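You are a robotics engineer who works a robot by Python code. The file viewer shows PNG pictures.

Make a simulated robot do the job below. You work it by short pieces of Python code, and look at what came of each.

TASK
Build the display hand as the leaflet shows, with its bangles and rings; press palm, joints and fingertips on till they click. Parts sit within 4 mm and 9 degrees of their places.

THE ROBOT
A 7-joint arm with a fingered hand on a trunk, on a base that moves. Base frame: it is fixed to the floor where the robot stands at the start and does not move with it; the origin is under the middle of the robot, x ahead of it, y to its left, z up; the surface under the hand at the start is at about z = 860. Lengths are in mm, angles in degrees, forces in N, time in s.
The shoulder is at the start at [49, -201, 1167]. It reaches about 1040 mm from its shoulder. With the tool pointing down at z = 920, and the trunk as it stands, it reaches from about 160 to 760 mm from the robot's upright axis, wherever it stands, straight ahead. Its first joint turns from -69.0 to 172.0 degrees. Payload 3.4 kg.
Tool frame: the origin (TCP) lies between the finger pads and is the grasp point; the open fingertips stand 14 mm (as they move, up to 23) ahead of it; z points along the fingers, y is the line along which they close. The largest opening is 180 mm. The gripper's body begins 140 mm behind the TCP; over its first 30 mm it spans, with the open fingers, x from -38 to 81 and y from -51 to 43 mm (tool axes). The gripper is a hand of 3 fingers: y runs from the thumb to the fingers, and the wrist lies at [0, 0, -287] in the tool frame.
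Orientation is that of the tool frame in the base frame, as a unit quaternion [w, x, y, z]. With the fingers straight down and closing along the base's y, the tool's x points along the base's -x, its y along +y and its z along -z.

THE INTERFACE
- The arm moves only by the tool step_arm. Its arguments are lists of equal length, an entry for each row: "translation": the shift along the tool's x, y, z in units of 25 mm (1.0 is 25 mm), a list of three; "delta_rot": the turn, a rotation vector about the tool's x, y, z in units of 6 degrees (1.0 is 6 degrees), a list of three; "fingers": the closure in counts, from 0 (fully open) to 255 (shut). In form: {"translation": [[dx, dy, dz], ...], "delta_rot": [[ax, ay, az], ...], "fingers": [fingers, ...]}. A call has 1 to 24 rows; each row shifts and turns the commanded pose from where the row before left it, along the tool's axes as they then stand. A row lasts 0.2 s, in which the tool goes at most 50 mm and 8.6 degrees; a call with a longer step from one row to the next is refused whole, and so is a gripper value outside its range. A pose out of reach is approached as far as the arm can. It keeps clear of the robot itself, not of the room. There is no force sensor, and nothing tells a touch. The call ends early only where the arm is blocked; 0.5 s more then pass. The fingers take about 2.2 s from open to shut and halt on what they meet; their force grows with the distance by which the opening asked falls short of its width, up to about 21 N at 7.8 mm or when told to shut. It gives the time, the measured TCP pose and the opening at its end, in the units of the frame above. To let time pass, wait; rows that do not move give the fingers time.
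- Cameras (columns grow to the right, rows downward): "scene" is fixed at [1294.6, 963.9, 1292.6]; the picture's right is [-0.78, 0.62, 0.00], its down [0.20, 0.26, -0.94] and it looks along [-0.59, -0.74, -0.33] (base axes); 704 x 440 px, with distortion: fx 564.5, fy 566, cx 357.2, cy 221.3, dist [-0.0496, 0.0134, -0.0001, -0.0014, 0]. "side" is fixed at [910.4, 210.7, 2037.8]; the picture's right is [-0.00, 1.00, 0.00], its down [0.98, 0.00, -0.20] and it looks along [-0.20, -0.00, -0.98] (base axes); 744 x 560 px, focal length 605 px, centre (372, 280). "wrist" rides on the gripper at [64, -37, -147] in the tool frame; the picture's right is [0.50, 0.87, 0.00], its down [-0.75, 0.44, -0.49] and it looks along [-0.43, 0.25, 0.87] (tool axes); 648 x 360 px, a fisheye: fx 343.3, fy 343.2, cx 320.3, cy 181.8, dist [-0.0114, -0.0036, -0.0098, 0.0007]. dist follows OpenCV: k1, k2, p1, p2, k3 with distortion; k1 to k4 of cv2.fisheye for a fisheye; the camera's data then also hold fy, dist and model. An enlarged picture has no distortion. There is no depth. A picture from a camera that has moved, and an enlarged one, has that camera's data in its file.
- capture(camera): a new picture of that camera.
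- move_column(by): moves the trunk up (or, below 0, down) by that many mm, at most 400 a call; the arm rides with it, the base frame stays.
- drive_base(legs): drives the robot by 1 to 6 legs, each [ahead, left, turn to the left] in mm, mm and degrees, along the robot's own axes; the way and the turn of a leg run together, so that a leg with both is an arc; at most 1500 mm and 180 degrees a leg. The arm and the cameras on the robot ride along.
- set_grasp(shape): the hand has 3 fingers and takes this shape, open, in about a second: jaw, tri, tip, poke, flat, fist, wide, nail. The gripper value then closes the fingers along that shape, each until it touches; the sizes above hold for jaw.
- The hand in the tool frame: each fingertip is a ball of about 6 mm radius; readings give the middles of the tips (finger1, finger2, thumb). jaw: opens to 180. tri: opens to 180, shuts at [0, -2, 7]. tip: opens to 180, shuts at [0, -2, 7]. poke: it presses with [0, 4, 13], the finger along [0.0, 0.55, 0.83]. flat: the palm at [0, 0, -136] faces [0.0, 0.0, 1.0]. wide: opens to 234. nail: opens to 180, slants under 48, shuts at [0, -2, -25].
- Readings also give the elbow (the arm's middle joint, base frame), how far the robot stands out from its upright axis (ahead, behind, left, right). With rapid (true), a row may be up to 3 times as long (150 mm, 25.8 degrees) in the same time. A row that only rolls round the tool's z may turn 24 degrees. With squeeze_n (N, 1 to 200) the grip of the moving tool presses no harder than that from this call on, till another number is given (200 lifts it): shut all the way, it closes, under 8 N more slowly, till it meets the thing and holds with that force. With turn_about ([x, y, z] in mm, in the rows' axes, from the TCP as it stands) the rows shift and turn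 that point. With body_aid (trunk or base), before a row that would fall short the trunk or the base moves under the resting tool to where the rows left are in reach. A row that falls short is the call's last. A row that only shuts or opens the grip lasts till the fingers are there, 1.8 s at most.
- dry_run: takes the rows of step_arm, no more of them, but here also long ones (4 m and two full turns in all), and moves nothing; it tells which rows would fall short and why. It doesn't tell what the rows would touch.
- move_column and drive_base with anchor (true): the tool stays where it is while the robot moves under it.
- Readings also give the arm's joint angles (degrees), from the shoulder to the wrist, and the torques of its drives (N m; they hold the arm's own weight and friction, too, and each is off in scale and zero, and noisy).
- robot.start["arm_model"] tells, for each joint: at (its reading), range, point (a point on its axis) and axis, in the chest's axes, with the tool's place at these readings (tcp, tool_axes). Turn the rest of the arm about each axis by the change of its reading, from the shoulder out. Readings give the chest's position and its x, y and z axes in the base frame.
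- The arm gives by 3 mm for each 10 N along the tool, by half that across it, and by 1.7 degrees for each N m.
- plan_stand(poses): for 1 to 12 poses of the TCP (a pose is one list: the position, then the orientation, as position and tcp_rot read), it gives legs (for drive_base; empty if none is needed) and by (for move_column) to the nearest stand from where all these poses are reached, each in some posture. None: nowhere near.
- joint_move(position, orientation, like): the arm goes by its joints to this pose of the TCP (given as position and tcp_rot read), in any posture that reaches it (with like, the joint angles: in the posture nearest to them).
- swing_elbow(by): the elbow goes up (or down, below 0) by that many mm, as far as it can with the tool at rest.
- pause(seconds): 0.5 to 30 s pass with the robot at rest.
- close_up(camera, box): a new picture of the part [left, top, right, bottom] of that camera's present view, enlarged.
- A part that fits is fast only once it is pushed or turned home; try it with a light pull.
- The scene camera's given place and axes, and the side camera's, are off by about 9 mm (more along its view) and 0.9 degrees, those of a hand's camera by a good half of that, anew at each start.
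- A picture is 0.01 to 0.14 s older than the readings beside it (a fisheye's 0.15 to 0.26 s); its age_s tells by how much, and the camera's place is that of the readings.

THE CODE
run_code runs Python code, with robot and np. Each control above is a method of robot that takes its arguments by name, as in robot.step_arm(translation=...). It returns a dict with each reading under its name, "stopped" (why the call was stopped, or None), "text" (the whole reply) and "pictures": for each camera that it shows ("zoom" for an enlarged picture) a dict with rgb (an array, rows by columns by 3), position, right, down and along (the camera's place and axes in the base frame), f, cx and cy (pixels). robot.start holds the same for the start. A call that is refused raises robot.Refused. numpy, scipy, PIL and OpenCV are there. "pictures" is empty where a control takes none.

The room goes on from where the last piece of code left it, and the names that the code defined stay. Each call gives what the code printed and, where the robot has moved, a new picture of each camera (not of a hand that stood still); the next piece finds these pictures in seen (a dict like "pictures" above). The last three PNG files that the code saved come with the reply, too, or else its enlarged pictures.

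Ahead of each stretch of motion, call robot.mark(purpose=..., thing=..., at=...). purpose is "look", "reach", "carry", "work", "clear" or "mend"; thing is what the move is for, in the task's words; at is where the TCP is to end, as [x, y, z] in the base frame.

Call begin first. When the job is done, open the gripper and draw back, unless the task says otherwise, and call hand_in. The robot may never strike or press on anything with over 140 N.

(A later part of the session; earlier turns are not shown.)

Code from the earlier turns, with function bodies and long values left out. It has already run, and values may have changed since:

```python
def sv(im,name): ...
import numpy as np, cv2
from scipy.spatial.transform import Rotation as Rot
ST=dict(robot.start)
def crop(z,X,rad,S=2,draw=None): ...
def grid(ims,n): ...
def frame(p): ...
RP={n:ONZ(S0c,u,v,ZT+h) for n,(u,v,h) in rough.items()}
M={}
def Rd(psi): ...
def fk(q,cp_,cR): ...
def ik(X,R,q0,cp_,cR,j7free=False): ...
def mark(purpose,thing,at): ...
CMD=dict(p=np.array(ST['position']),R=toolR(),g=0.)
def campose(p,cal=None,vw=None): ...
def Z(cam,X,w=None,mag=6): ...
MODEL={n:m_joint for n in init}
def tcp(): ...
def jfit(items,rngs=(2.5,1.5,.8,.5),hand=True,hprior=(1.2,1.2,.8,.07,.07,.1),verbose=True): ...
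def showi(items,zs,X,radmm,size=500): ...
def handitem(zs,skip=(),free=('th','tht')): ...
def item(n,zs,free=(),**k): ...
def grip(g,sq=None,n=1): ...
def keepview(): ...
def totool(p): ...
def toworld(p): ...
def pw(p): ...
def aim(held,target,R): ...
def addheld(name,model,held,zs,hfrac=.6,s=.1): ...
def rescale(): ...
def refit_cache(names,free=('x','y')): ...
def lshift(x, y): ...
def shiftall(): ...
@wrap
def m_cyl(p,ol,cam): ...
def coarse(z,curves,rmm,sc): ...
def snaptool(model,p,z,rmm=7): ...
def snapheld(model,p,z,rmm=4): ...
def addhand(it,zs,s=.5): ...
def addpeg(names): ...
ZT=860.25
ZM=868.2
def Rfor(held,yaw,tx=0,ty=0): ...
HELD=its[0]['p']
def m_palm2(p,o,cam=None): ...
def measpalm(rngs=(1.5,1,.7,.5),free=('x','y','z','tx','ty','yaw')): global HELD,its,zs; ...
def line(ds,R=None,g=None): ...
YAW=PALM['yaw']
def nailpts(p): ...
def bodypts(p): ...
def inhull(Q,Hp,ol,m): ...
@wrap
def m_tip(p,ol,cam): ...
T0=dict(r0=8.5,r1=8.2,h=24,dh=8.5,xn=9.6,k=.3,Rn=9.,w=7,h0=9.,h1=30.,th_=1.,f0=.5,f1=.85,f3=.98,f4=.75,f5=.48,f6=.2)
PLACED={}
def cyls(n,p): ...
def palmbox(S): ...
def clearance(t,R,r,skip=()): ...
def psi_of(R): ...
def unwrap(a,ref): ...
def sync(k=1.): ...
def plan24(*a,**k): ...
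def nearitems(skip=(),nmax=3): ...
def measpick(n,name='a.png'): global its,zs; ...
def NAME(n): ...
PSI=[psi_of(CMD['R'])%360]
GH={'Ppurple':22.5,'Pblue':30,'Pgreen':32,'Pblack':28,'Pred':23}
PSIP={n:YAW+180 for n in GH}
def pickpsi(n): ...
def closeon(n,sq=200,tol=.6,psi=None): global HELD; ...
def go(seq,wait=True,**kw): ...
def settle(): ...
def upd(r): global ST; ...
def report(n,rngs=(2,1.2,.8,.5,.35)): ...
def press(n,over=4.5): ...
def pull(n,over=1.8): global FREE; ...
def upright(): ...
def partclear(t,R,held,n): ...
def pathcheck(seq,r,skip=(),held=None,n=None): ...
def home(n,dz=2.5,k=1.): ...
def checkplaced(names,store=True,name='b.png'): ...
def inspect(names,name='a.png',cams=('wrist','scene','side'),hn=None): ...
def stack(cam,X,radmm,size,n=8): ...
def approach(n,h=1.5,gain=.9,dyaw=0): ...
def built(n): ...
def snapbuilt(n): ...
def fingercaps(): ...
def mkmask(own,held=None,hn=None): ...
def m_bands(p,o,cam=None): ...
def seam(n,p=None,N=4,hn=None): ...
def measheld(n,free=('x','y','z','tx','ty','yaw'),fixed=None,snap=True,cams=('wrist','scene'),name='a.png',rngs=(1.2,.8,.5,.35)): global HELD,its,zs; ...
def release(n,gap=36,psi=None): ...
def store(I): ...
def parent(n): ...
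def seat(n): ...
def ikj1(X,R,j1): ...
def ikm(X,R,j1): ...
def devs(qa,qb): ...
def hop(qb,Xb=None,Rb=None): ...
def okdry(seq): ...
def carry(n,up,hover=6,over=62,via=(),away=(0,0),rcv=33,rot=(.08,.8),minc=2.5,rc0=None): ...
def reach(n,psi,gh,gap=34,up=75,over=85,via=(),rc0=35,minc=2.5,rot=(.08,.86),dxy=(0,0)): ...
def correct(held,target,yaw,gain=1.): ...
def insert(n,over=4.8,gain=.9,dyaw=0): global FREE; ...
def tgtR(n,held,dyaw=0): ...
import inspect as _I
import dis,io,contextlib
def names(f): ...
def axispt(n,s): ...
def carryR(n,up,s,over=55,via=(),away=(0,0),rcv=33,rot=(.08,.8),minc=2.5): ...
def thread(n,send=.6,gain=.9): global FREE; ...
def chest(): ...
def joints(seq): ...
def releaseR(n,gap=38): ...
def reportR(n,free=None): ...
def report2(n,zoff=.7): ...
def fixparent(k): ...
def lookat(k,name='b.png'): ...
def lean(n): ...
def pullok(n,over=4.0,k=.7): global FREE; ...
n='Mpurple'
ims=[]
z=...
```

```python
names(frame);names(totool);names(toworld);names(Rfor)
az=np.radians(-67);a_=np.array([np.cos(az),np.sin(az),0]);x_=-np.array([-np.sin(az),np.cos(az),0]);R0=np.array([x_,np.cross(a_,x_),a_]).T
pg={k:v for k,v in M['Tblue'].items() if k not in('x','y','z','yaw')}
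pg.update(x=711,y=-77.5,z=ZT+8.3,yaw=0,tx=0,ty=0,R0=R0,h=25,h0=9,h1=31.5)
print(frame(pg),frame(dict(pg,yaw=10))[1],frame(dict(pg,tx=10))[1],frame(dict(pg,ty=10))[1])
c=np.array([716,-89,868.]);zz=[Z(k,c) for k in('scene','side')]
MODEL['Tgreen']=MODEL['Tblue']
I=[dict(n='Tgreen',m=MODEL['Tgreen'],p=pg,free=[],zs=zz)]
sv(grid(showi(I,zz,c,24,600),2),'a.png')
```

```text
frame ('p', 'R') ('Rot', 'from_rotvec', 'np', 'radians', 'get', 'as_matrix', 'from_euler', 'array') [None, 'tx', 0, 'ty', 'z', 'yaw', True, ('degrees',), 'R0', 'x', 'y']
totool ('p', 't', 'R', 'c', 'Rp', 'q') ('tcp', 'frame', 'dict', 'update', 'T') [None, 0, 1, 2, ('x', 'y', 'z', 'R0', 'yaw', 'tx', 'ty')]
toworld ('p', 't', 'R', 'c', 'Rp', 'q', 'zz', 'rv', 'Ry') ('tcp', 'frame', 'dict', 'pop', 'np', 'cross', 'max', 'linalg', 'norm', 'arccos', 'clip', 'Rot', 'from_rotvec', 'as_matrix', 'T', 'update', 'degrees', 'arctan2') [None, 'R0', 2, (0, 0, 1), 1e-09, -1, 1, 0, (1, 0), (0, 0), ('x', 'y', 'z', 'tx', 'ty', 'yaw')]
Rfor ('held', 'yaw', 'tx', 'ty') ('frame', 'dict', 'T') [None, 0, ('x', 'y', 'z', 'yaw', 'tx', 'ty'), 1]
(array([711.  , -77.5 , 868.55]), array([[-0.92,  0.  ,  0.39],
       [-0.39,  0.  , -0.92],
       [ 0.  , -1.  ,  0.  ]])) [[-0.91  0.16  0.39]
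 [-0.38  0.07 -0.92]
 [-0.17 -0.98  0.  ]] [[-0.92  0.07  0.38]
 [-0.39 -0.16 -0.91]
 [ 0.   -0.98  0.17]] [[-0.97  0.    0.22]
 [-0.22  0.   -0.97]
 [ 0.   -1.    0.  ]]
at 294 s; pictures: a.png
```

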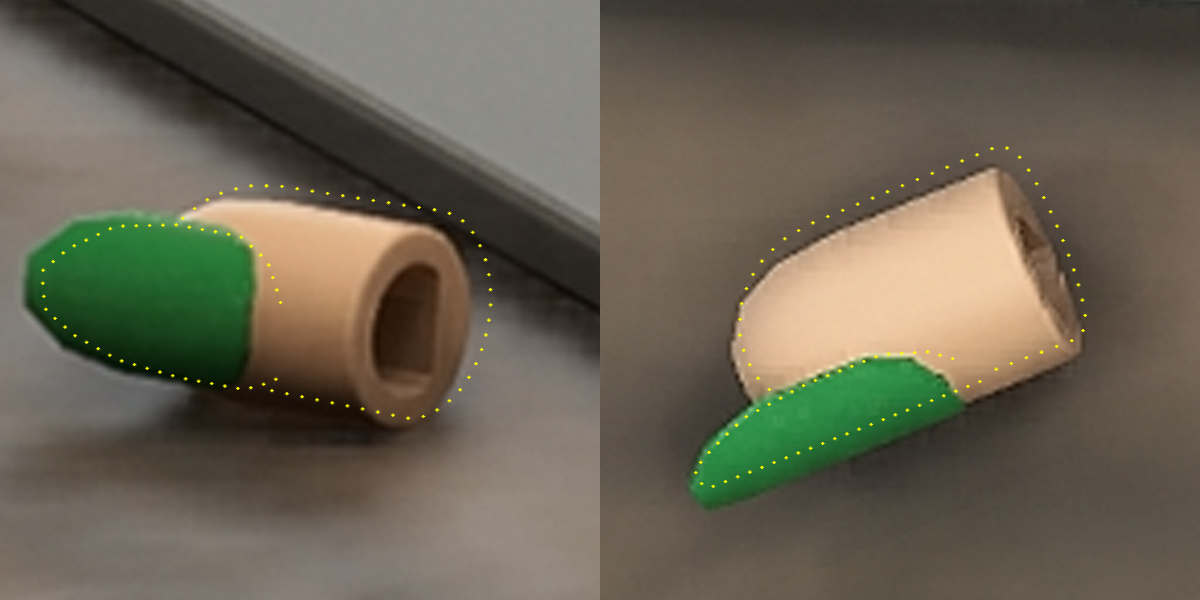

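```python
pg.update(x=712.6,y=-77.6,z=868.4,yaw=-4)
it=dict(n='Tgreen',m=MODEL['Tgreen'],p=pg,zs=zz)
I=jfit([dict(it,free=['x','y','z','yaw','ty'])],rngs=(1.5,1,.6),hand=False)
I=jfit([dict(it,p=I[0]['p'],free=['x','y','z','yaw','tx','ty','h','h0','h1','dh','w','xn','r0','r1'],prior=dict(r0=.1,r1=.1,xn=.3,w=.3,dh=.7))],rngs=(1,.6,.4,.3),hand=False)
pg=I[0]['p'];M['Tgreen']=pg;c,R=frame(pg);print(c,R,np.degrees(np.arctan2(R[1,2],R[0,2])))
sv(grid(showi(I,zz,np.array([716,-89,868.]),24,600),2),'a.png')
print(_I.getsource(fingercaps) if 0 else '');C,r=fingercaps();t,Rn=tcp();L=(C-t)@Rn;print(len(C));print(np.c_[L,r][np.abs(L[:,0])>3][::2].round(0).tolist())
```

```text
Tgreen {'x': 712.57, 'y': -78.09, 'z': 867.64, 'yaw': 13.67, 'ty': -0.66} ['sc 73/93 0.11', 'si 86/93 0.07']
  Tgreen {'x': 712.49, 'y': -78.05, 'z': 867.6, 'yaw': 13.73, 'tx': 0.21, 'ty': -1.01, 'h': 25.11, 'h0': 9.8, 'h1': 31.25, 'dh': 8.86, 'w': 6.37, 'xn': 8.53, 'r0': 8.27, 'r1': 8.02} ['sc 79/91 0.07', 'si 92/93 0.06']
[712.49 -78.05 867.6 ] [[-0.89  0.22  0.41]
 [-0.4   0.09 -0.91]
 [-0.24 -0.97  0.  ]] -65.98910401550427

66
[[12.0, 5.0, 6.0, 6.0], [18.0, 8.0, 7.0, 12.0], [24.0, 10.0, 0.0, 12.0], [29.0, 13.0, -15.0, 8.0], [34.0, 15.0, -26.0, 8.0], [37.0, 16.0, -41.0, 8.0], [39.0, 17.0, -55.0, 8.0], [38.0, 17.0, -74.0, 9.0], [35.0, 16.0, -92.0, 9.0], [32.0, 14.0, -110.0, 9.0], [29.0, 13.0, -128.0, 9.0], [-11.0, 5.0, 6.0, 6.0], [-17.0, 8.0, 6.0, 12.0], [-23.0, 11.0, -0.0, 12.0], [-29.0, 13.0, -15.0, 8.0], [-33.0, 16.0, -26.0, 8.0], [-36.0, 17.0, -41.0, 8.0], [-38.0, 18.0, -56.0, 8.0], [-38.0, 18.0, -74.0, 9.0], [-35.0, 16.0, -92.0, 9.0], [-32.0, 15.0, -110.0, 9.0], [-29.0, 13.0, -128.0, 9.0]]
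at 294 s; pictures: a.png
```

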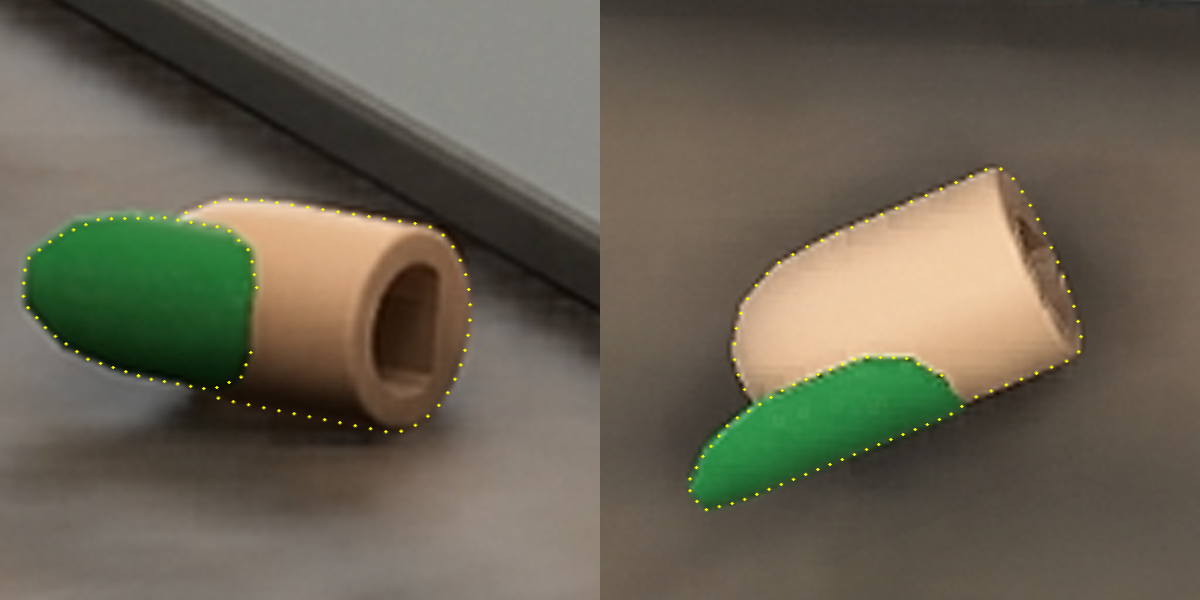

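```python
z=Z('side',np.array([692,-90,868.]));sv(crop(z,np.array([692,-90,868.]),150,2,draw=[(np.array([[x,y,ZM] for x in (680,690,700) for y in (-120,-90,-60)]),(255,0,0))]),'a.png')
def Rlow(al,ph):
    al,ph=np.radians([al,ph]);d=np.array([np.cos(al),np.sin(al),0]);zt=d*np.cos(ph)-np.array([0,0,np.sin(ph)]);yt=-d*np.sin(ph)-np.array([0,0,np.cos(ph)]);return np.array([np.cross(yt,zt),yt,zt]).T
print(np.abs(Rlow(-66,90)-Rd(24)).max())
PIN=np.array([0,7.3,6.3])
c,Rp=frame(M['Tgreen']);pinch=c+Rp[:,2]*14.2+[0,0,.9]
Rpick=Rlow(-66,97);Xpick=pinch-Rpick@PIN;print(Xpick,[Xpick+Rpick@np.array(v) for v in ([0,-20,7],[0,-13,6],[17.3,10,7],[-17.3,10,7])])
cp_=np.array(ST['chest position']);cR=np.array(ST['chest axes']).T
def armlow(q):
    p,R,pts,ax=fk(q,cp_,cR);W=pts[5];F=W-ax[5]*66.3;return dict(wrist=W.round(),fore_end=F.round(),elbow=pts[3].round(),lowest=round(min(W[2]-55-40*abs(ax[5][2]),F[2]-60)-ZT))
q0=np.array([115,45,-123,80,-70,75,90.]);qp,e=ik(Xpick,Rpick,q0,cp_,cR);print(qp.round(),e)
for S in [(660,40),(660,-20),(760,-30)]:
  for al in [-20,0,20,40]:
    for ph in [16,22]:
        R=Rlow(al,ph);X=np.array([S[0],S[1],(ZM if S[0]<690 else ZT)+14.5])-R@PIN;q=qp.copy()
        rv=Rot.from_matrix(R@Rpick.T).as_rotvec()
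        for f in np.linspace(0,1,7)[1:]: q,e=ik(Xpick+(X-Xpick)*f,Rot.from_rotvec(rv*f).as_matrix()@Rpick,q,cp_,cR)
        print(S,al,ph,q.round(),round(e,1),armlow(q))
```

```text
1.0000000000000002
[721.53 -98.35 873.92] [array([ 729.26, -115.7 ,  864.53]), array([ 726.48, -109.47,  866.38]), array([701.34, -95.54, 868.19]), array([732.95, -81.46, 868.19])]
[ 106.   50. -111.   69.  -72.   81.   82.] 0.0070231280456551385
(660, 40) -20 16 [ 111.   13. -136.  130. -151.  110.  147.] 0.0 {'wrist': array([397., 136., 971.]), 'fore_end': array([ 425.,  184., 1006.]), 'elbow': array([ 512.,  -63., 1248.]), 'lowest': 34}
(660, 40) -20 22 [ 112.   21. -129.  131. -150.  105.  138.] 0.0 {'wrist': array([407., 132., 999.]), 'fore_end': array([ 439.,  173., 1041.]), 'elbow': array([ 500., -111., 1248.]), 'lowest': 59}
(660, 40) 0 16 [ 120.   15. -147.  139. -164.   98.  148.] 15.9 {'wrist': array([384.,  67., 984.]), 'fore_end': array([ 399.,  123., 1017.]), 'elbow': array([ 495.,  -76., 1297.]), 'lowest': 50}
(660, 40) 0 22 [ 124.   20. -147.  140. -164.   88.  144.] 7.3 {'wrist': array([ 393.,   52., 1006.]), 'fore_end': array([ 410.,  105., 1042.]), 'elbow': array([ 476., -110., 1318.]), 'lowest': 70}
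(660, 40) 20 16 [  -7.   41.    3.  132. -146.   37.   10.] 0.0 {'wrist': array([397., -56., 971.]), 'fore_end': array([ 422., -116.,  981.]), 'elbow': array([ 107., -247.,  876.]), 'lowest': 49}
(660, 40) 20 22 [  11.   64.  -18.  136. -158.   43.   45.] 0.0 {'wrist': array([407., -52., 999.]), 'fore_end': array([ 439.,  -91., 1043.]), 'elbow': array([ 186., -337.,  995.]), 'lowest': 58}
(660, 40) 40 16 [  57.   81.  -77.  118. -123.   -4.   15.] 0.0 {'wrist': array([ 445., -140.,  971.]), 'fore_end': array([ 490., -186.,  987.]), 'elbow': array([ 213., -370., 1116.]), 'lowest': 45}
(660, 40) 40 22 [ 47.  81. -70. 118. -82.   2. -29.] 0.0 {'wrist': array([ 454., -133.,  999.]), 'fore_end': array([ 482., -185.,  970.]), 'elbow': array([ 208., -370., 1106.]), 'lowest': 50}
(660, -20) -20 16 [ 111.   27. -137.  135. -162.  108.  140.] 0.0 {'wrist': array([397.,  76., 971.]), 'fore_end': array([ 425.,  119., 1012.]), 'elbow': array([ 487., -151., 1237.]), 'lowest': 30}
(660, -20) -20 22 [ 109.   37. -127.  136. -161.  103.  127.] 0.0 {'wrist': array([407.,  72., 999.]), 'fore_end': array([ 439.,  103., 1048.]), 'elbow': array([ 457., -209., 1220.]), 'lowest': 55}
(660, -20) 0 16 [ 123.   27. -147.  140. -164.   92.  139.] 33.7 {'wrist': array([ 394.,   32., 1005.]), 'fore_end': array([ 417.,   81., 1043.]), 'elbow': array([ 463., -156., 1305.]), 'lowest': 66}
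(660, -20) 0 22 [  -5.    5.   16.  140. -161.   63.   -7.] 0.0 {'wrist': array([391., -20., 999.]), 'fore_end': array([387., -86., 992.]), 'elbow': array([101., -38., 785.]), 'lowest': 71}
(660, -20) 20 16 [ -14.   49.   10.  128. -134.   28.    4.] 0.0 {'wrist': array([ 397., -116.,  971.]), 'fore_end': array([ 421., -178.,  975.]), 'elbow': array([  86., -286.,  919.]), 'lowest': 53}
(660, -20) 20 22 [  -2.   75.   -7.  133. -154.   31.   48.] 0.0 {'wrist': array([ 407., -112.,  999.]), 'fore_end': array([ 439., -148., 1045.]), 'elbow': array([ 157., -365., 1057.]), 'lowest': 57}
(660, -20) 40 16 [  97.   87. -116.  118. -154.   -8.   50.] 0.0 {'wrist': array([ 445., -200.,  971.]), 'fore_end': array([ 483., -223., 1020.]), 'elbow': array([ 191., -377., 1154.]), 'lowest': 26}
(660, -20) 40 22 [ -7.  78. -16. 117. -45.   9. -73.] 0.0 {'wrist': array([ 454., -193.,  999.]), 'fore_end': array([ 448., -223.,  941.]), 'elbow': array([ 149., -368., 1070.]), 'lowest': 20}
(760, -30) -20 16 [ 111.   30. -136.  120. -164.   92.  132.] 0.0 {'wrist': array([497.,  66., 963.]), 'fore_end': array([ 525.,  103., 1010.]), 'elbow': array([ 478., -168., 1238.]), 'lowest': 19}
(760, -30) -20 22 [ 105.   41. -121.  121. -163.   89.  116.] 0.0 {'wrist': array([507.,  62., 991.]), 'fore_end': array([ 538.,   82., 1047.]), 'elbow': array([ 447., -227., 1199.]), 'lowest': 43}
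(760, -30) 0 16 [   5.    5.   13.  123. -161.   50.  -11.] 0.0 {'wrist': array([480., -30., 963.]), 'fore_end': array([477., -95., 951.]), 'elbow': array([167., -39., 784.]), 'lowest': 31}
(760, -30) 0 22 [   9.   13.    9.  124. -164.   60.    0.] 0.0 {'wrist': array([491., -30., 991.]), 'fore_end': array([491., -96., 992.]), 'elbow': array([193., -89., 796.]), 'lowest': 72}
(760, -30) 20 16 [  20.   66.  -26.  115. -151.   21.   38.] 0.0 {'wrist': array([ 497., -126.,  963.]), 'fore_end': array([ 525., -171., 1002.]), 'elbow': array([ 211., -340., 1009.]), 'lowest': 24}
(760, -30) 20 22 [  34.   70.  -40.  115. -145.   26.   38.] 0.0 {'wrist': array([ 507., -122.,  991.]), 'fore_end': array([ 539., -166., 1030.]), 'elbow': array([ 234., -349., 1046.]), 'lowest': 53}
(760, -30) 40 16 [ 21.  65. -36.  99. -37.  16. -85.] 0.0 {'wrist': array([ 545., -210.,  963.]), 'fore_end': array([ 535., -226.,  899.]), 'elbow': array([ 211., -336., 1000.]), 'lowest': -21}
(760, -30) 40 22 [ 40.  72. -59. 101. -35.  12. -79.] 0.0 {'wrist': array([ 554., -203.,  991.]), 'fore_end': array([ 543., -228.,  931.]), 'elbow': array([ 234., -353., 1058.]), 'lowest': 11}
at 294 s; pictures: a.png
```

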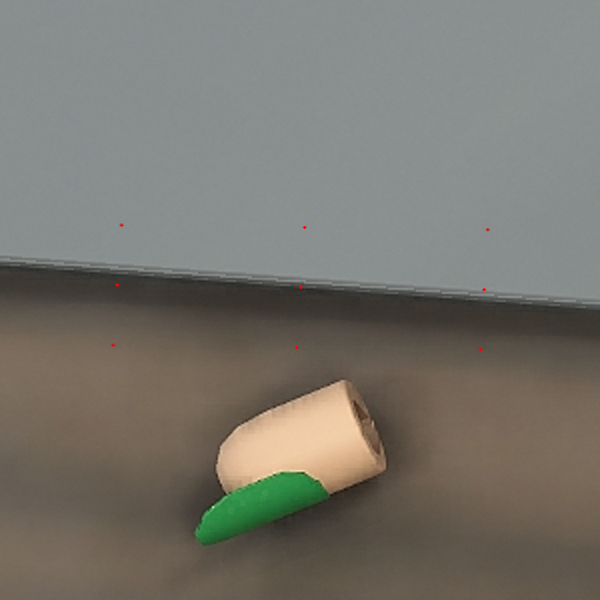

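```python
print(Rd(24),Rlow(-66,90))
release(n,gap=34)
for k,ps,g in [('Tblue',86,11.),('Tpurple',86,9.5),('Tblack',266,11.),('Tred',266,15.),('Tgreen',266,12.5)]: PSIP[k]=ps;GH[k]=g
n='Tblue'
reach(n,pickpsi(n),GH[n]-.8,gap=34,up=75,over=85,rc0=30,dxy=(0.5,1))
measpick(n)
lookat('Mpurple');lookat('Mblue','c.png')
```

```text
[[-0.68  0.    0.73]
 [-0.73  0.   -0.68]
 [ 0.   -1.    0.  ]] [[-0.91 -0.41  0.  ]
 [-0.41  0.91 -0.  ]
 [ 0.   -0.   -1.  ]]
t 296.0 pos [ 553.91  240.72 1066.9 ] err [-0.07  0.56  1.15] [-0.07  0.14 -0.23] gap 32.5 q [ 131   20 -107   95  -59   84   80] tq [21.36, -0.02, 7.44]
rows 23
path clearance {'Ppurple': (14.0, 14.7), 'Pblue': (9.8, 7.5), 'Mblue': (6.8, 5.6), 'Mpurple': (6.5, 8.2), 'Tblue': (5.6, 6.6)} (99, None)
Traceback (most recent call last):
  File "code140", line 5, in <module>
    reach(n,pickpsi(n),GH[n]-.8,gap=34,up=75,over=85,rc0=30,dxy=(0.5,1))
    ~~~~~^^^^^^^^^^^^^^^^^^^^^^^^^^^^^^^^^^^^^^^^^^^^^^^^^^^^^^^^^^^^^^^
  File "code81", line 17, in reach
    mark('reach',NAME(n),X);go(seq);PSI[0]=psi
                            ~~^^^^^
  File "code55", line 6, in go
    s=seq[i:i+m];r=robot.step_arm(**rows(s),**kw);CMD.update(p=s[-1][0].copy(),R=s[-1][1].copy(),g=s[-1][2])
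                   ~~~~~~~~~~~~~~^^^^^^^^^^^^^^^^
Refused: row 5 steps farther than a row can; nothing moved
at 296 s; pictures: scene, wrist, side
```

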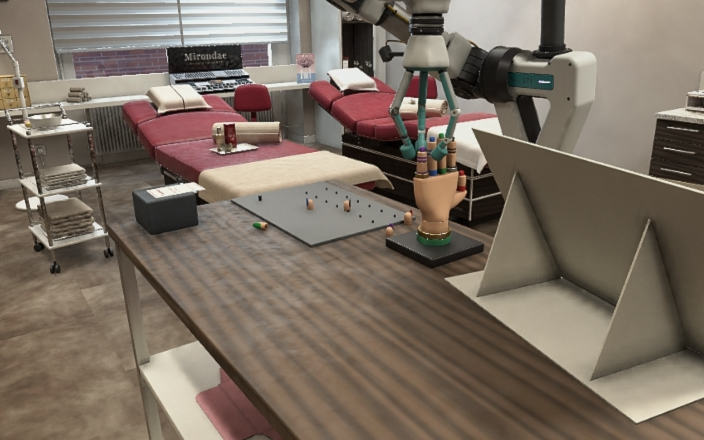

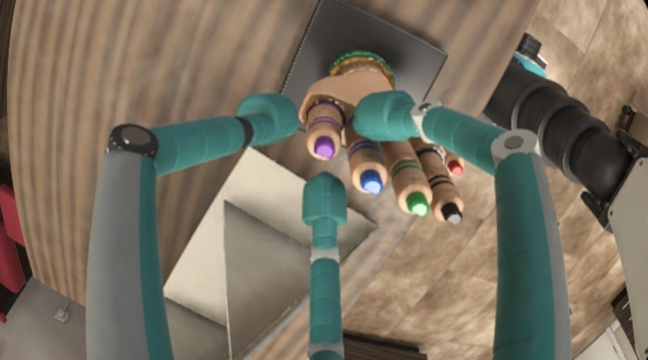

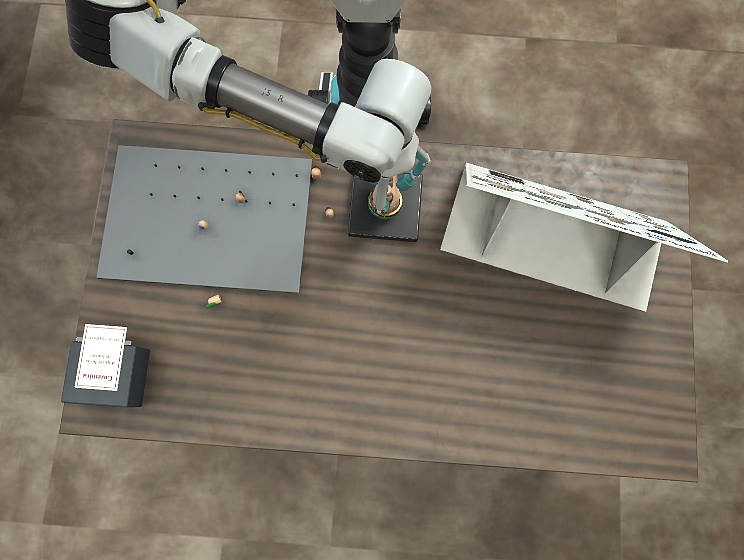

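```python
R0=np.diag([-1.,1,-1]);print(np.abs(Rd(24)-Rlow(-66,90)).max(),psi_of(CMD['R']),PSI)
import types
used={}
def gl(code):
    s={i.argval for i in dis.get_instructions(code) if i.opname in('LOAD_GLOBAL',)}
    for c_ in code.co_consts:
        if hasattr(c_,'co_code'): s|=gl(c_)
    return s
for k_,f_ in list(globals().items()):
    if isinstance(f_,types.FunctionType) and f_.__globals__ is globals():
        for nm in gl(f_.__code__):
            if nm in globals() and not callable(globals()[nm]) and not isinstance(globals()[nm],types.ModuleType): used.setdefault(nm,[]).append(k_)
print({k_:v_[:6] for k_,v_ in used.items()})
print(M['Tgreen']['R0'])
```

```text
2.220446049250313e-16 78.66146533437436 [np.float64(78.66146533437438)]
{'robot': ['zoom', 'wn', 'dry', 'go', 'mark', '_Z'], 'Hm': ['leaf'], 'S0': ['leaf', 'nominal'], 'PM': ['campose'], 'VIEW': ['campose', 'Z', 'upd', 'pegobs', 'newview', 'handfit'], 'CAL': ['campose', 'bundle'], 'RM': ['campose', 'toolR'], 'VW': ['campose', 'bundle', 'newview', 'handfit', 'tcp', 'jfit'], 'WN': ['nominal', 'wn', 'toolR', 'rel', 'pegobs', 'toolP'], 'C0': ['nominal'], 'OBS': ['bundle', 'pegobs', 'handobs', 'addobj', 'addheld', 'addpeg'], 'VM': ['bundle', 'upd', 'newview', 'jfit', 'measheld'], 'PT': ['bundle', 'pegobs', 'shiftall', 'addobj', 'addheld', 'lshift'], 'ST': ['tips', 'upd', 'rel', 'cleantips', 'newview', 'handfit'], 'R0': ['Rd'], 'Q0': ['fk'], 'AM': ['fk'], 'AP': ['fk'], 'AX': ['fk'], 'RG': ['ik'], 'CMD': ['plan', 'rows', 'upd', 'go', '_upd', 'jfit'], 'LOG': ['upd', '_upd'], 'AA': ['sleeve', 'bodypts'], 'M': ['refpt', 'shiftall', 'addobj', 'item', 'refit_cache', 'clearance'], 'SLV': ['handfit', 'handitem'], 'NS': ['shiftall'], 'MODEL': ['addobj', 'item', 'refit_cache', 'measpick', 'measheld', 'built'], 'TT': ['tilts'],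 'PIC': ['refit_cache'], 'OLD': ['lshift'], 'zs': ['measpalm', 'measpick', 'measheld'], 'HELD': ['measpalm', 'measheld', 'built', 'closeon', 'carry', 'approach'], 'its': ['measpalm', 'measpick', 'measheld'], 'n': ['correct', 'hop'], 'YAW': ['correct', 'pickpsi', 'approach', 'report', 'release', 'insert'], 'NU': ['nailpts'], 'NT': ['nailpts'], 'COL': ['seat', 'built'], 'PLACED': ['seat', 'clearance', 'built', 'release', 'partclear', 'pullok'], 'PALM': ['seat', 'palmbox', 'built'], 'LOOSE': ['clearance', 'nearitems', 'closeon', 'partclear', '_mk'], 'PSI': ['reach', 'closeon', 'carry', 'approach', 'release', 'insert'], 'GH': ['closeon'], 'PSIP': ['carry', 'pickpsi', 'carryR'], 'FREE': ['pull', 'release', 'pullok'], 'cP': ['ikj1', 'ikm', 'devs', 'hop'], 'cR': ['ikj1', 'ikm', 'devs', 'hop', 'armlow'], 'RF': ['axispt', 'reportR', 'carryR', 'thread', 'releaseR', '_reportR'], 'cp_': ['armlow'], 'ZT': ['armlow']}
[[-0.92  0.    0.39]
 [-0.39  0.   -0.92]
 [-0.   -1.    0.  ]]
at 296 s; pictures: none, as the robot has not moved
```

```python
def Rd(psi): return Rot.from_euler('z',psi,degrees=True).as_matrix()@np.diag([-1.,1,-1])
reach(n,pickpsi(n),GH[n]-.8,gap=34,up=75,over=85,rc0=30,dxy=(0.5,1))
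measpick(n)
lookat('Mpurple');lookat('Mblue','c.png')
```

```text
rows 20
path clearance {'Ppurple': (13.5, 14.3), 'Pblue': (9.2, 7.0), 'Mblue': (6.8, 5.5), 'Mpurple': (6.4, 8.1), 'Tblue': (8.1, 9.9)} (99, None)
t 300.8 pos [ 567.86 -117.32  887.52] err [-0.04 -0.33  2.12] [ 0.24  0.08 -0.36] gap 32.6 q [ 114   70 -111  107  -85   85  -35] tq [15.6, -6.14, 8.61]
snap [0.26 0.36 0.  ]
tool [ 567.77 -117.03  886.83] -cmd [-0.13 -0.04  1.43] [ 0.23  0.07 -0.37] -read [-0.09  0.28 -0.69 -0.01 -0.01 -0.01]
  Tblue {} ['wr 93/100 0.07']
  Tblack {} ['wr 45/75 0.18']
  Tred {} ['wr 33/73 0.24']
  Tblue {'yaw': 160.86} ['wr 93/100 0.07']
part in tool [ 0.01  1.09 18.63] tips [[20.5, 10.8, 7.2], [-20.6, 10.9, 6.8], [-1.0, -23.3, 8.2]]
  Mpurple {'x': 554.01, 'y': 241.37, 'z': 1044.49, 'tx': 1.03, 'ty': -0.64, 'yaw': 87.05} ['sc 114/118 0.10', 'si 127/132 0.06']
Mpurple off [ 0.11 -0.55  1.27]
Ppurple leans [1.01 0.28]
  Mblue {'x': 530.83, 'y': 243.18, 'z': 1054.34, 'tx': 0.35, 'ty': -0.25, 'yaw': 84.11} ['sc 99/118 0.11', 'si 129/132 0.06']
Mblue off [0.   0.03 1.26]
Pblue leans [0.76 1.2 ]
at 301 s; pictures: scene, wrist, side, a.png, b.png, c.png
```

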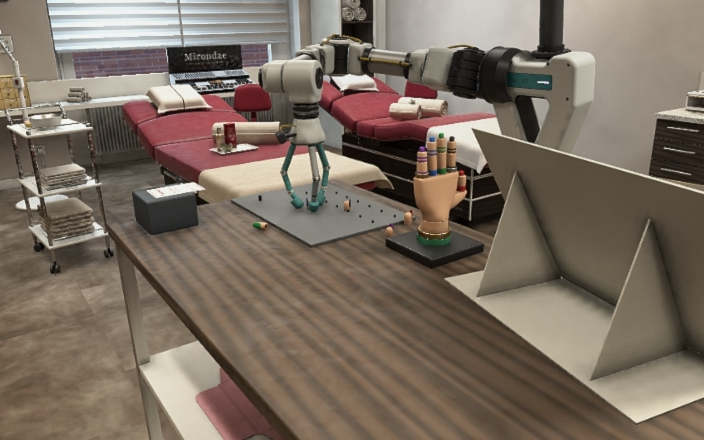

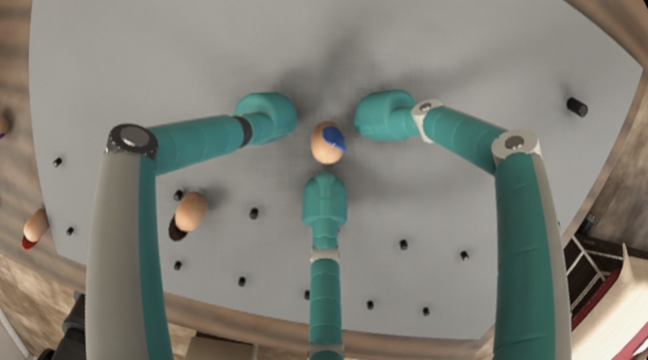

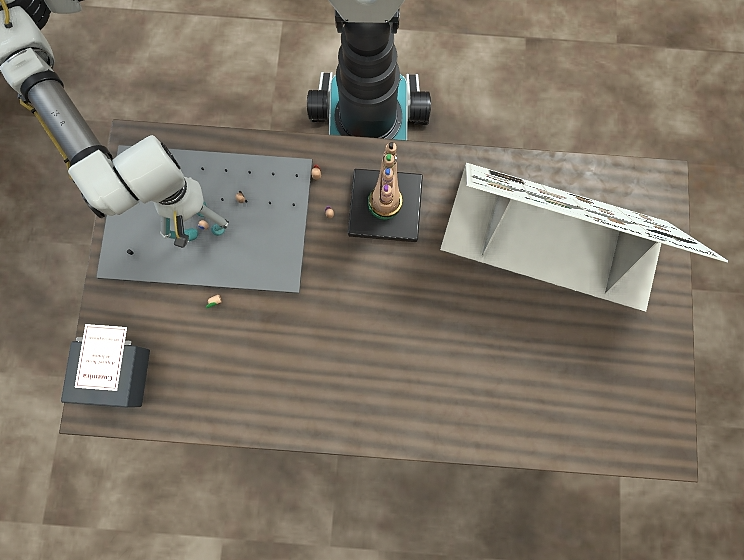

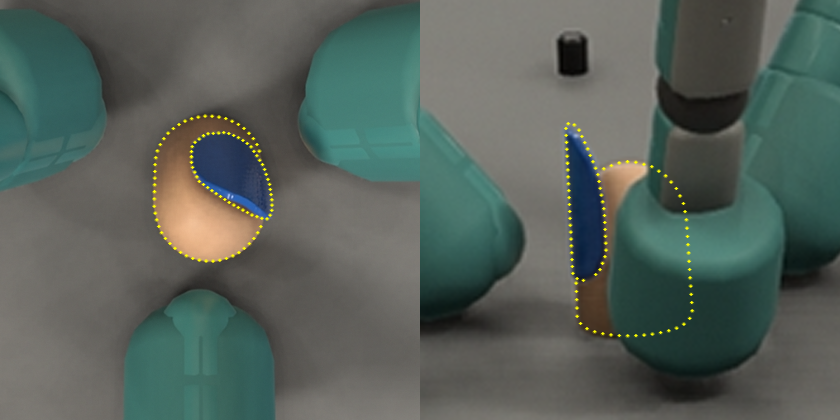

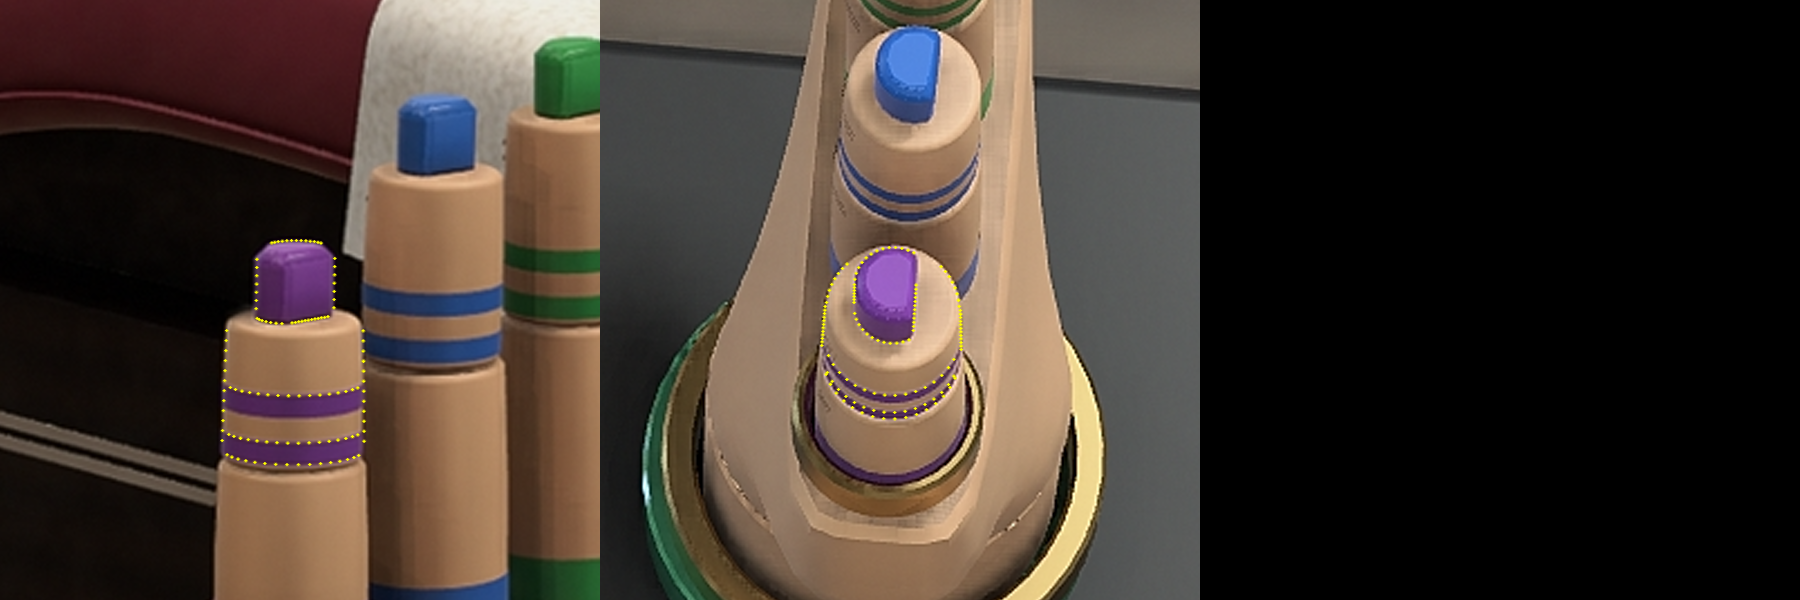

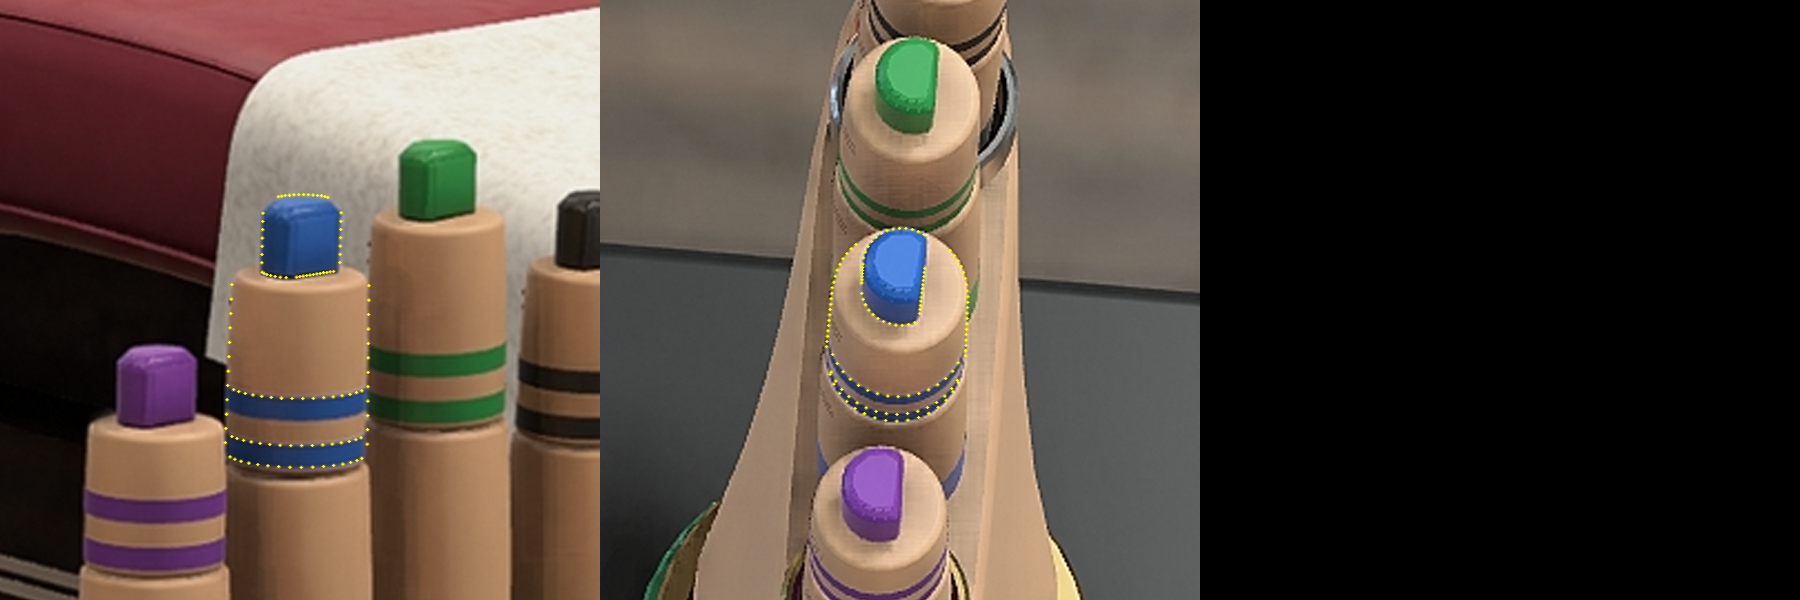

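```python
GH[n]=10.4
closeon(n,sq=11)
w=measheld(n,fixed=lambda zs:nearitems([n],1))
```

```text
shift [-0.32 -0.81 -1.23]
t 302.7 pos [ 568.22 -117.08  884.81] err [0.64 0.72 0.64] [ 0.16 -0.04 -0.28] gap 19.4 q [ 114   70 -111  107  -85   85  -36] tq [15.97, -6.19, 8.54]
[[10.4, 6.3, 5.7], [-9.2, 6.1, 6.1], [-0.8, -12.5, 5.3]]
snapheld [ 0.08 -0.28  0.  ]
tool-cmd [0.43 0.05 0.56] tool-read [-0.2  -0.67 -0.08] in hand [ 0.35 -1.06 16.   -1.47 -0.49 -2.12] -0.34 
held [ 568.71 -116.82  868.73    1.55   -0.02  158.74]
at 303 s; pictures: scene, wrist, side, a.png
```

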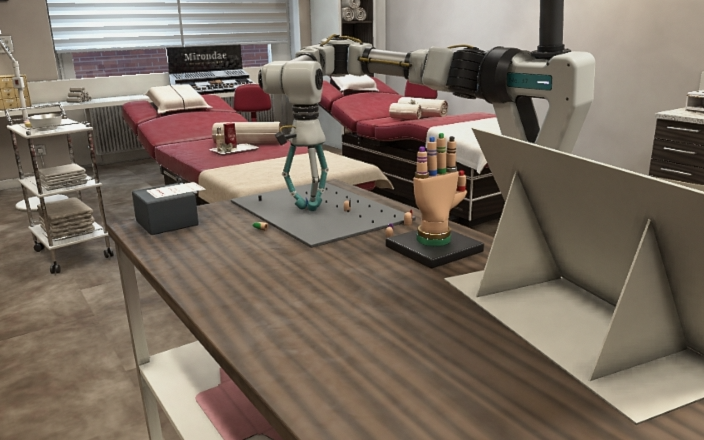

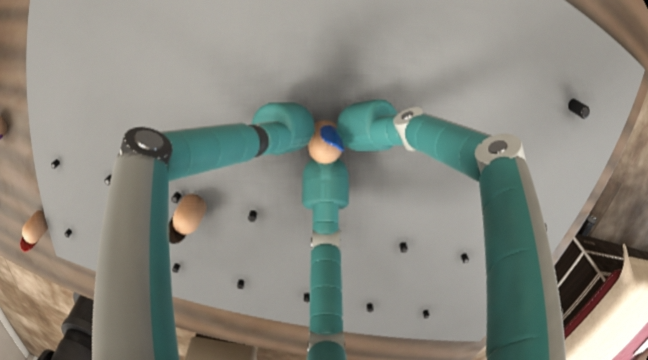

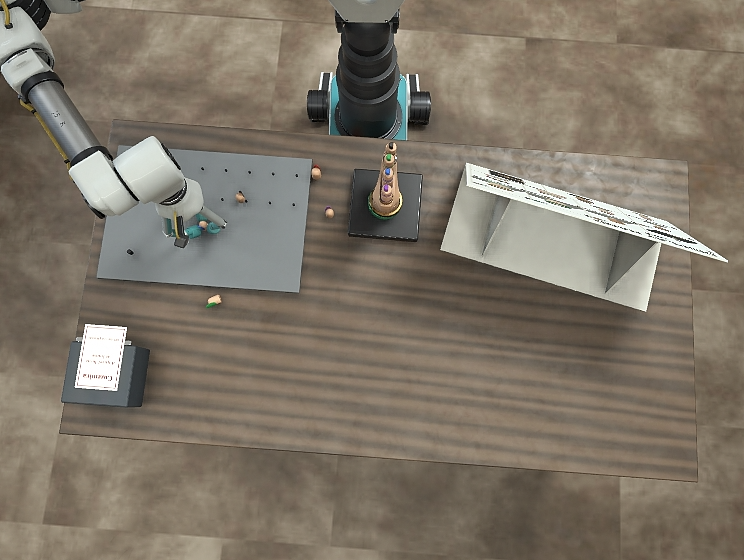

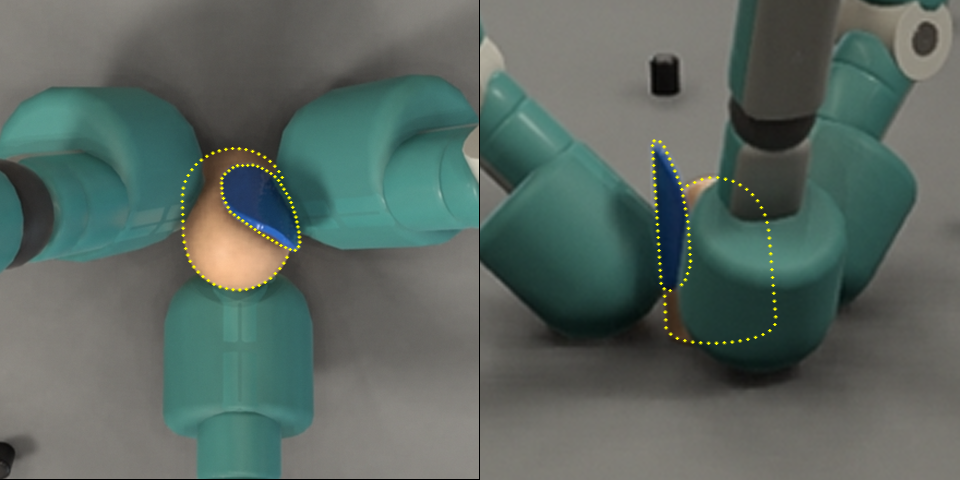

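```python
w=carry(n,80,hover=5,over=55,via=[np.array([550,100,1115.])],away=(1.2,-1.5))
```

```text
rows 20 psi 88
path clearance {'Mgreen': (12.1, 7.6), 'Mblue': (9.8, 8.3)} (5.2, 'Mblue')
t 307.6 pos [ 531.2   243.4  1110.84] err [-0.04  1.35  2.9 ] [ 0.36 -0.12  0.03] gap 18.9 q [ 132   20 -103   93  -55   90   71] tq [20.49, -0.84, 7.24]
snap [-1.32  0.66  0.  ]
snapheld [ 0.34 -1.14 -0.02]
tool-cmd [-1.39  2.25  2.02] tool-read [-1.35  0.9  -0.88] in hand [ 0.78 -1.84 15.58  0.41 -0.56 -1.09] -0.38 
held [ 531.34  243.42 1094.35    0.46    1.74   86.81]
off [ 0.62  0.39 16.43] yaw 0.97 [[11.2, 4.7, 6.2], [-8.8, 5.2, 4.9], [-0.5, -14.4, 6.2]]
at 308 s; pictures: scene, wrist, side, a.png
```

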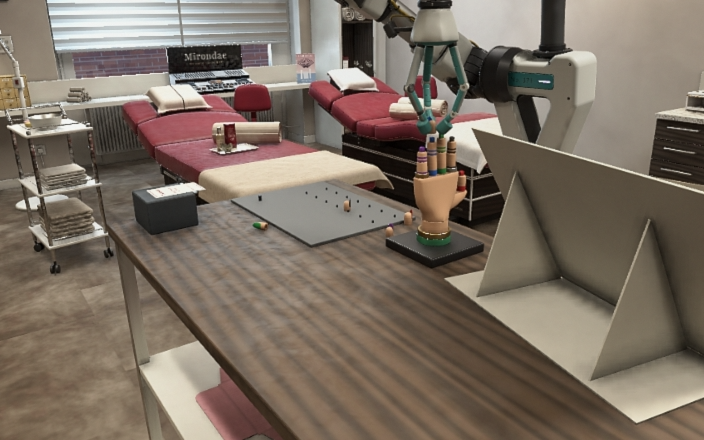

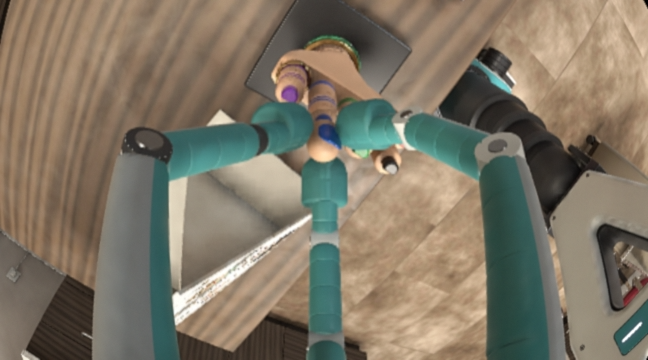

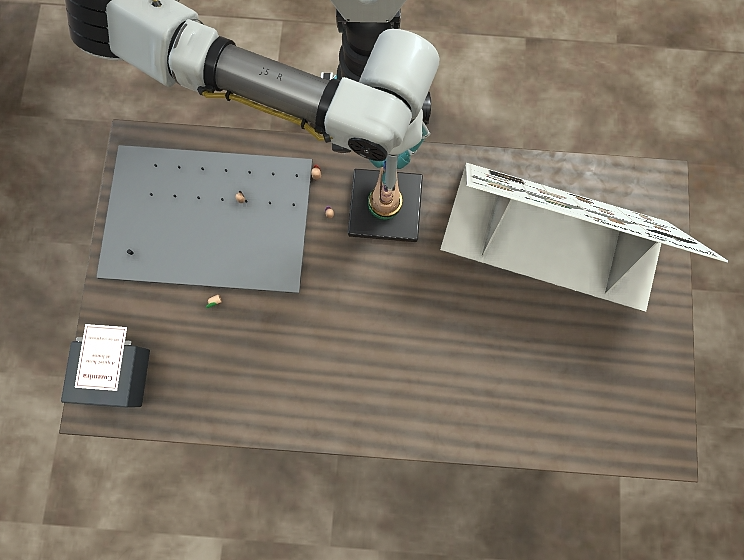

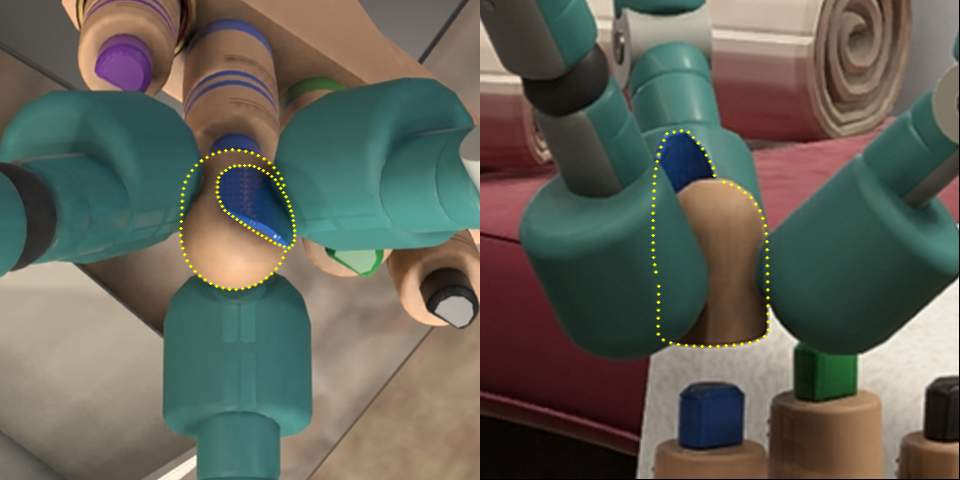

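```python
w=insert(n,over=7.0,gain=.9,dyaw=-1)
```

```text
t 310.7 pos [ 531.22  243.59 1090.34] err [0.97 1.7  5.89] [ 0.21 -0.02  0.01] gap 20.6 q [ 132   20 -104   96  -57   88   74] tq [17.18, -1.16, 4.76]
snap [-0.7   0.48  0.  ]
snapheld [-0.59  0.47 -0.01]
tool-cmd [0.04 2.42 5.16] tool-read [-0.92  0.73 -0.73] in hand [ 0.65 -1.76 13.58  0.75 -2.22 -1.16] -0.48 
held [ 532.11  243.38 1076.05    1.56    0.34   84.72]
off [ 1.38  0.34 -1.87] yaw -1.12 [[10.8, 5.9, 5.3], [-9.6, 3.6, 4.1], [-0.1, -12.8, 4.7]]
at 311 s; pictures: scene, wrist, side, a.png
```

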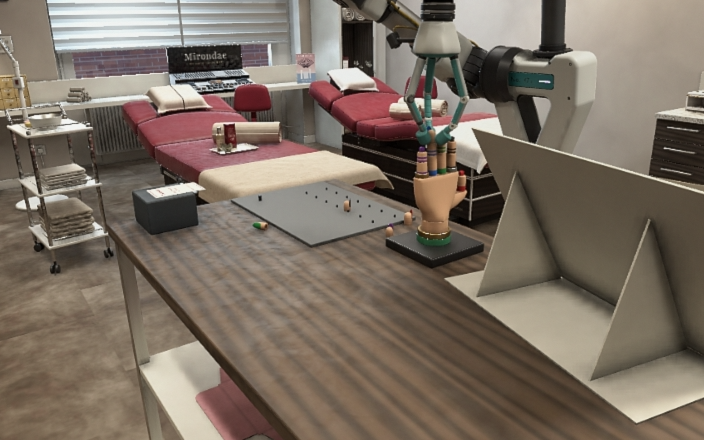

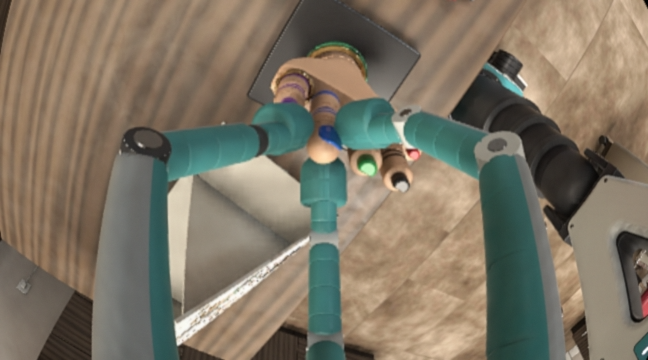

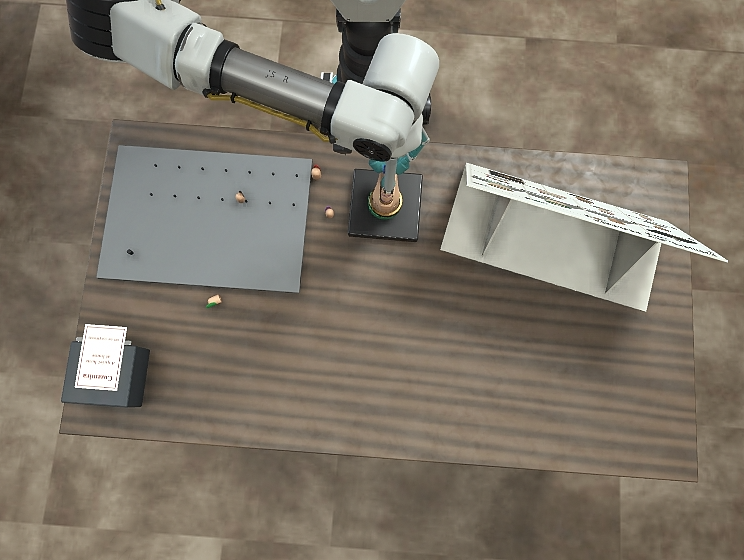

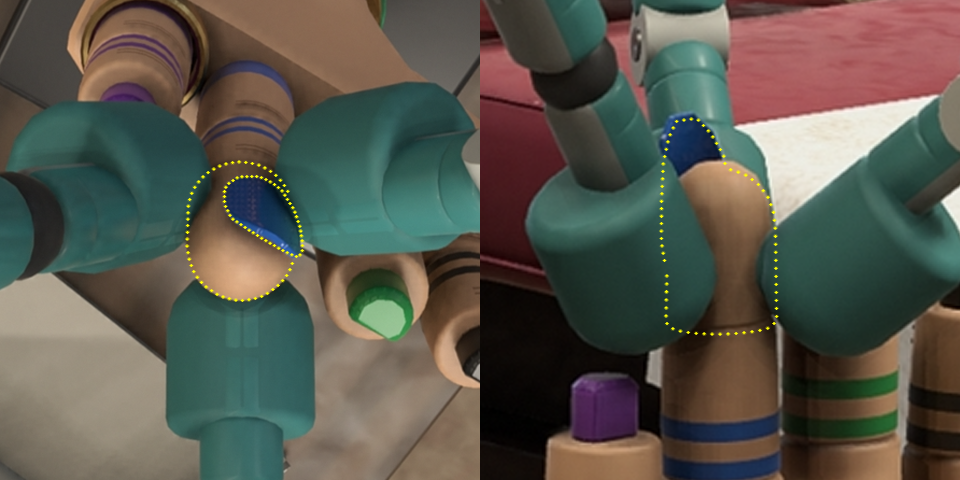

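```python
HELD['z']-=1.0
mark('work',NAME(n),CMD['p']+[-.8,0,-2.2]);go(line([[-.4,0,-1.1],[-.8,0,-2.2]]))
def report3(n,dz):
    HELD['z']+=dz;snapbuilt(n);w=measheld(n,fixed=built(n),rngs=(1.6,1.2,.8,.5,.35),snap=False);print('off',frame(w)[0]-seat(n),'yaw',round(w['yaw']-YAW,2),lean(n),ST['fingertips']);return w
w=report3(n,-.4);print(seam('Pblue',PLACED['Pblue'],2),seam('Mblue',PLACED['Mblue'],2))
```

```text
t 311.8 pos [ 530.71  243.83 1090.09] err [1.26 1.94 7.83] [ 0.13 -0.05  0.02] gap 20.6 q [ 132   20 -104   96  -57   88   75] tq [16.15, -2.13, 3.9]
snap [-1.18  0.64  0.  ]
tool-cmd [-0.29  2.74  6.86] tool-read [-1.55  0.8  -0.97] in hand [ 0.58 -2.07 12.72 -0.46 -2.27 -1.4 ] -0.61 
held [ 531.29  243.74 1076.42    1.47   -0.92   84.49]
off [ 0.57  0.7  -1.5 ] yaw -1.35 [1.09 0.03] [[10.8, 5.9, 5.3], [-9.6, 3.6, 4.1], [0.5, -13.9, 5.5]]
[0.83 0.93] [0.4  0.46]
at 312 s; pictures: scene, wrist, side, a.png
```

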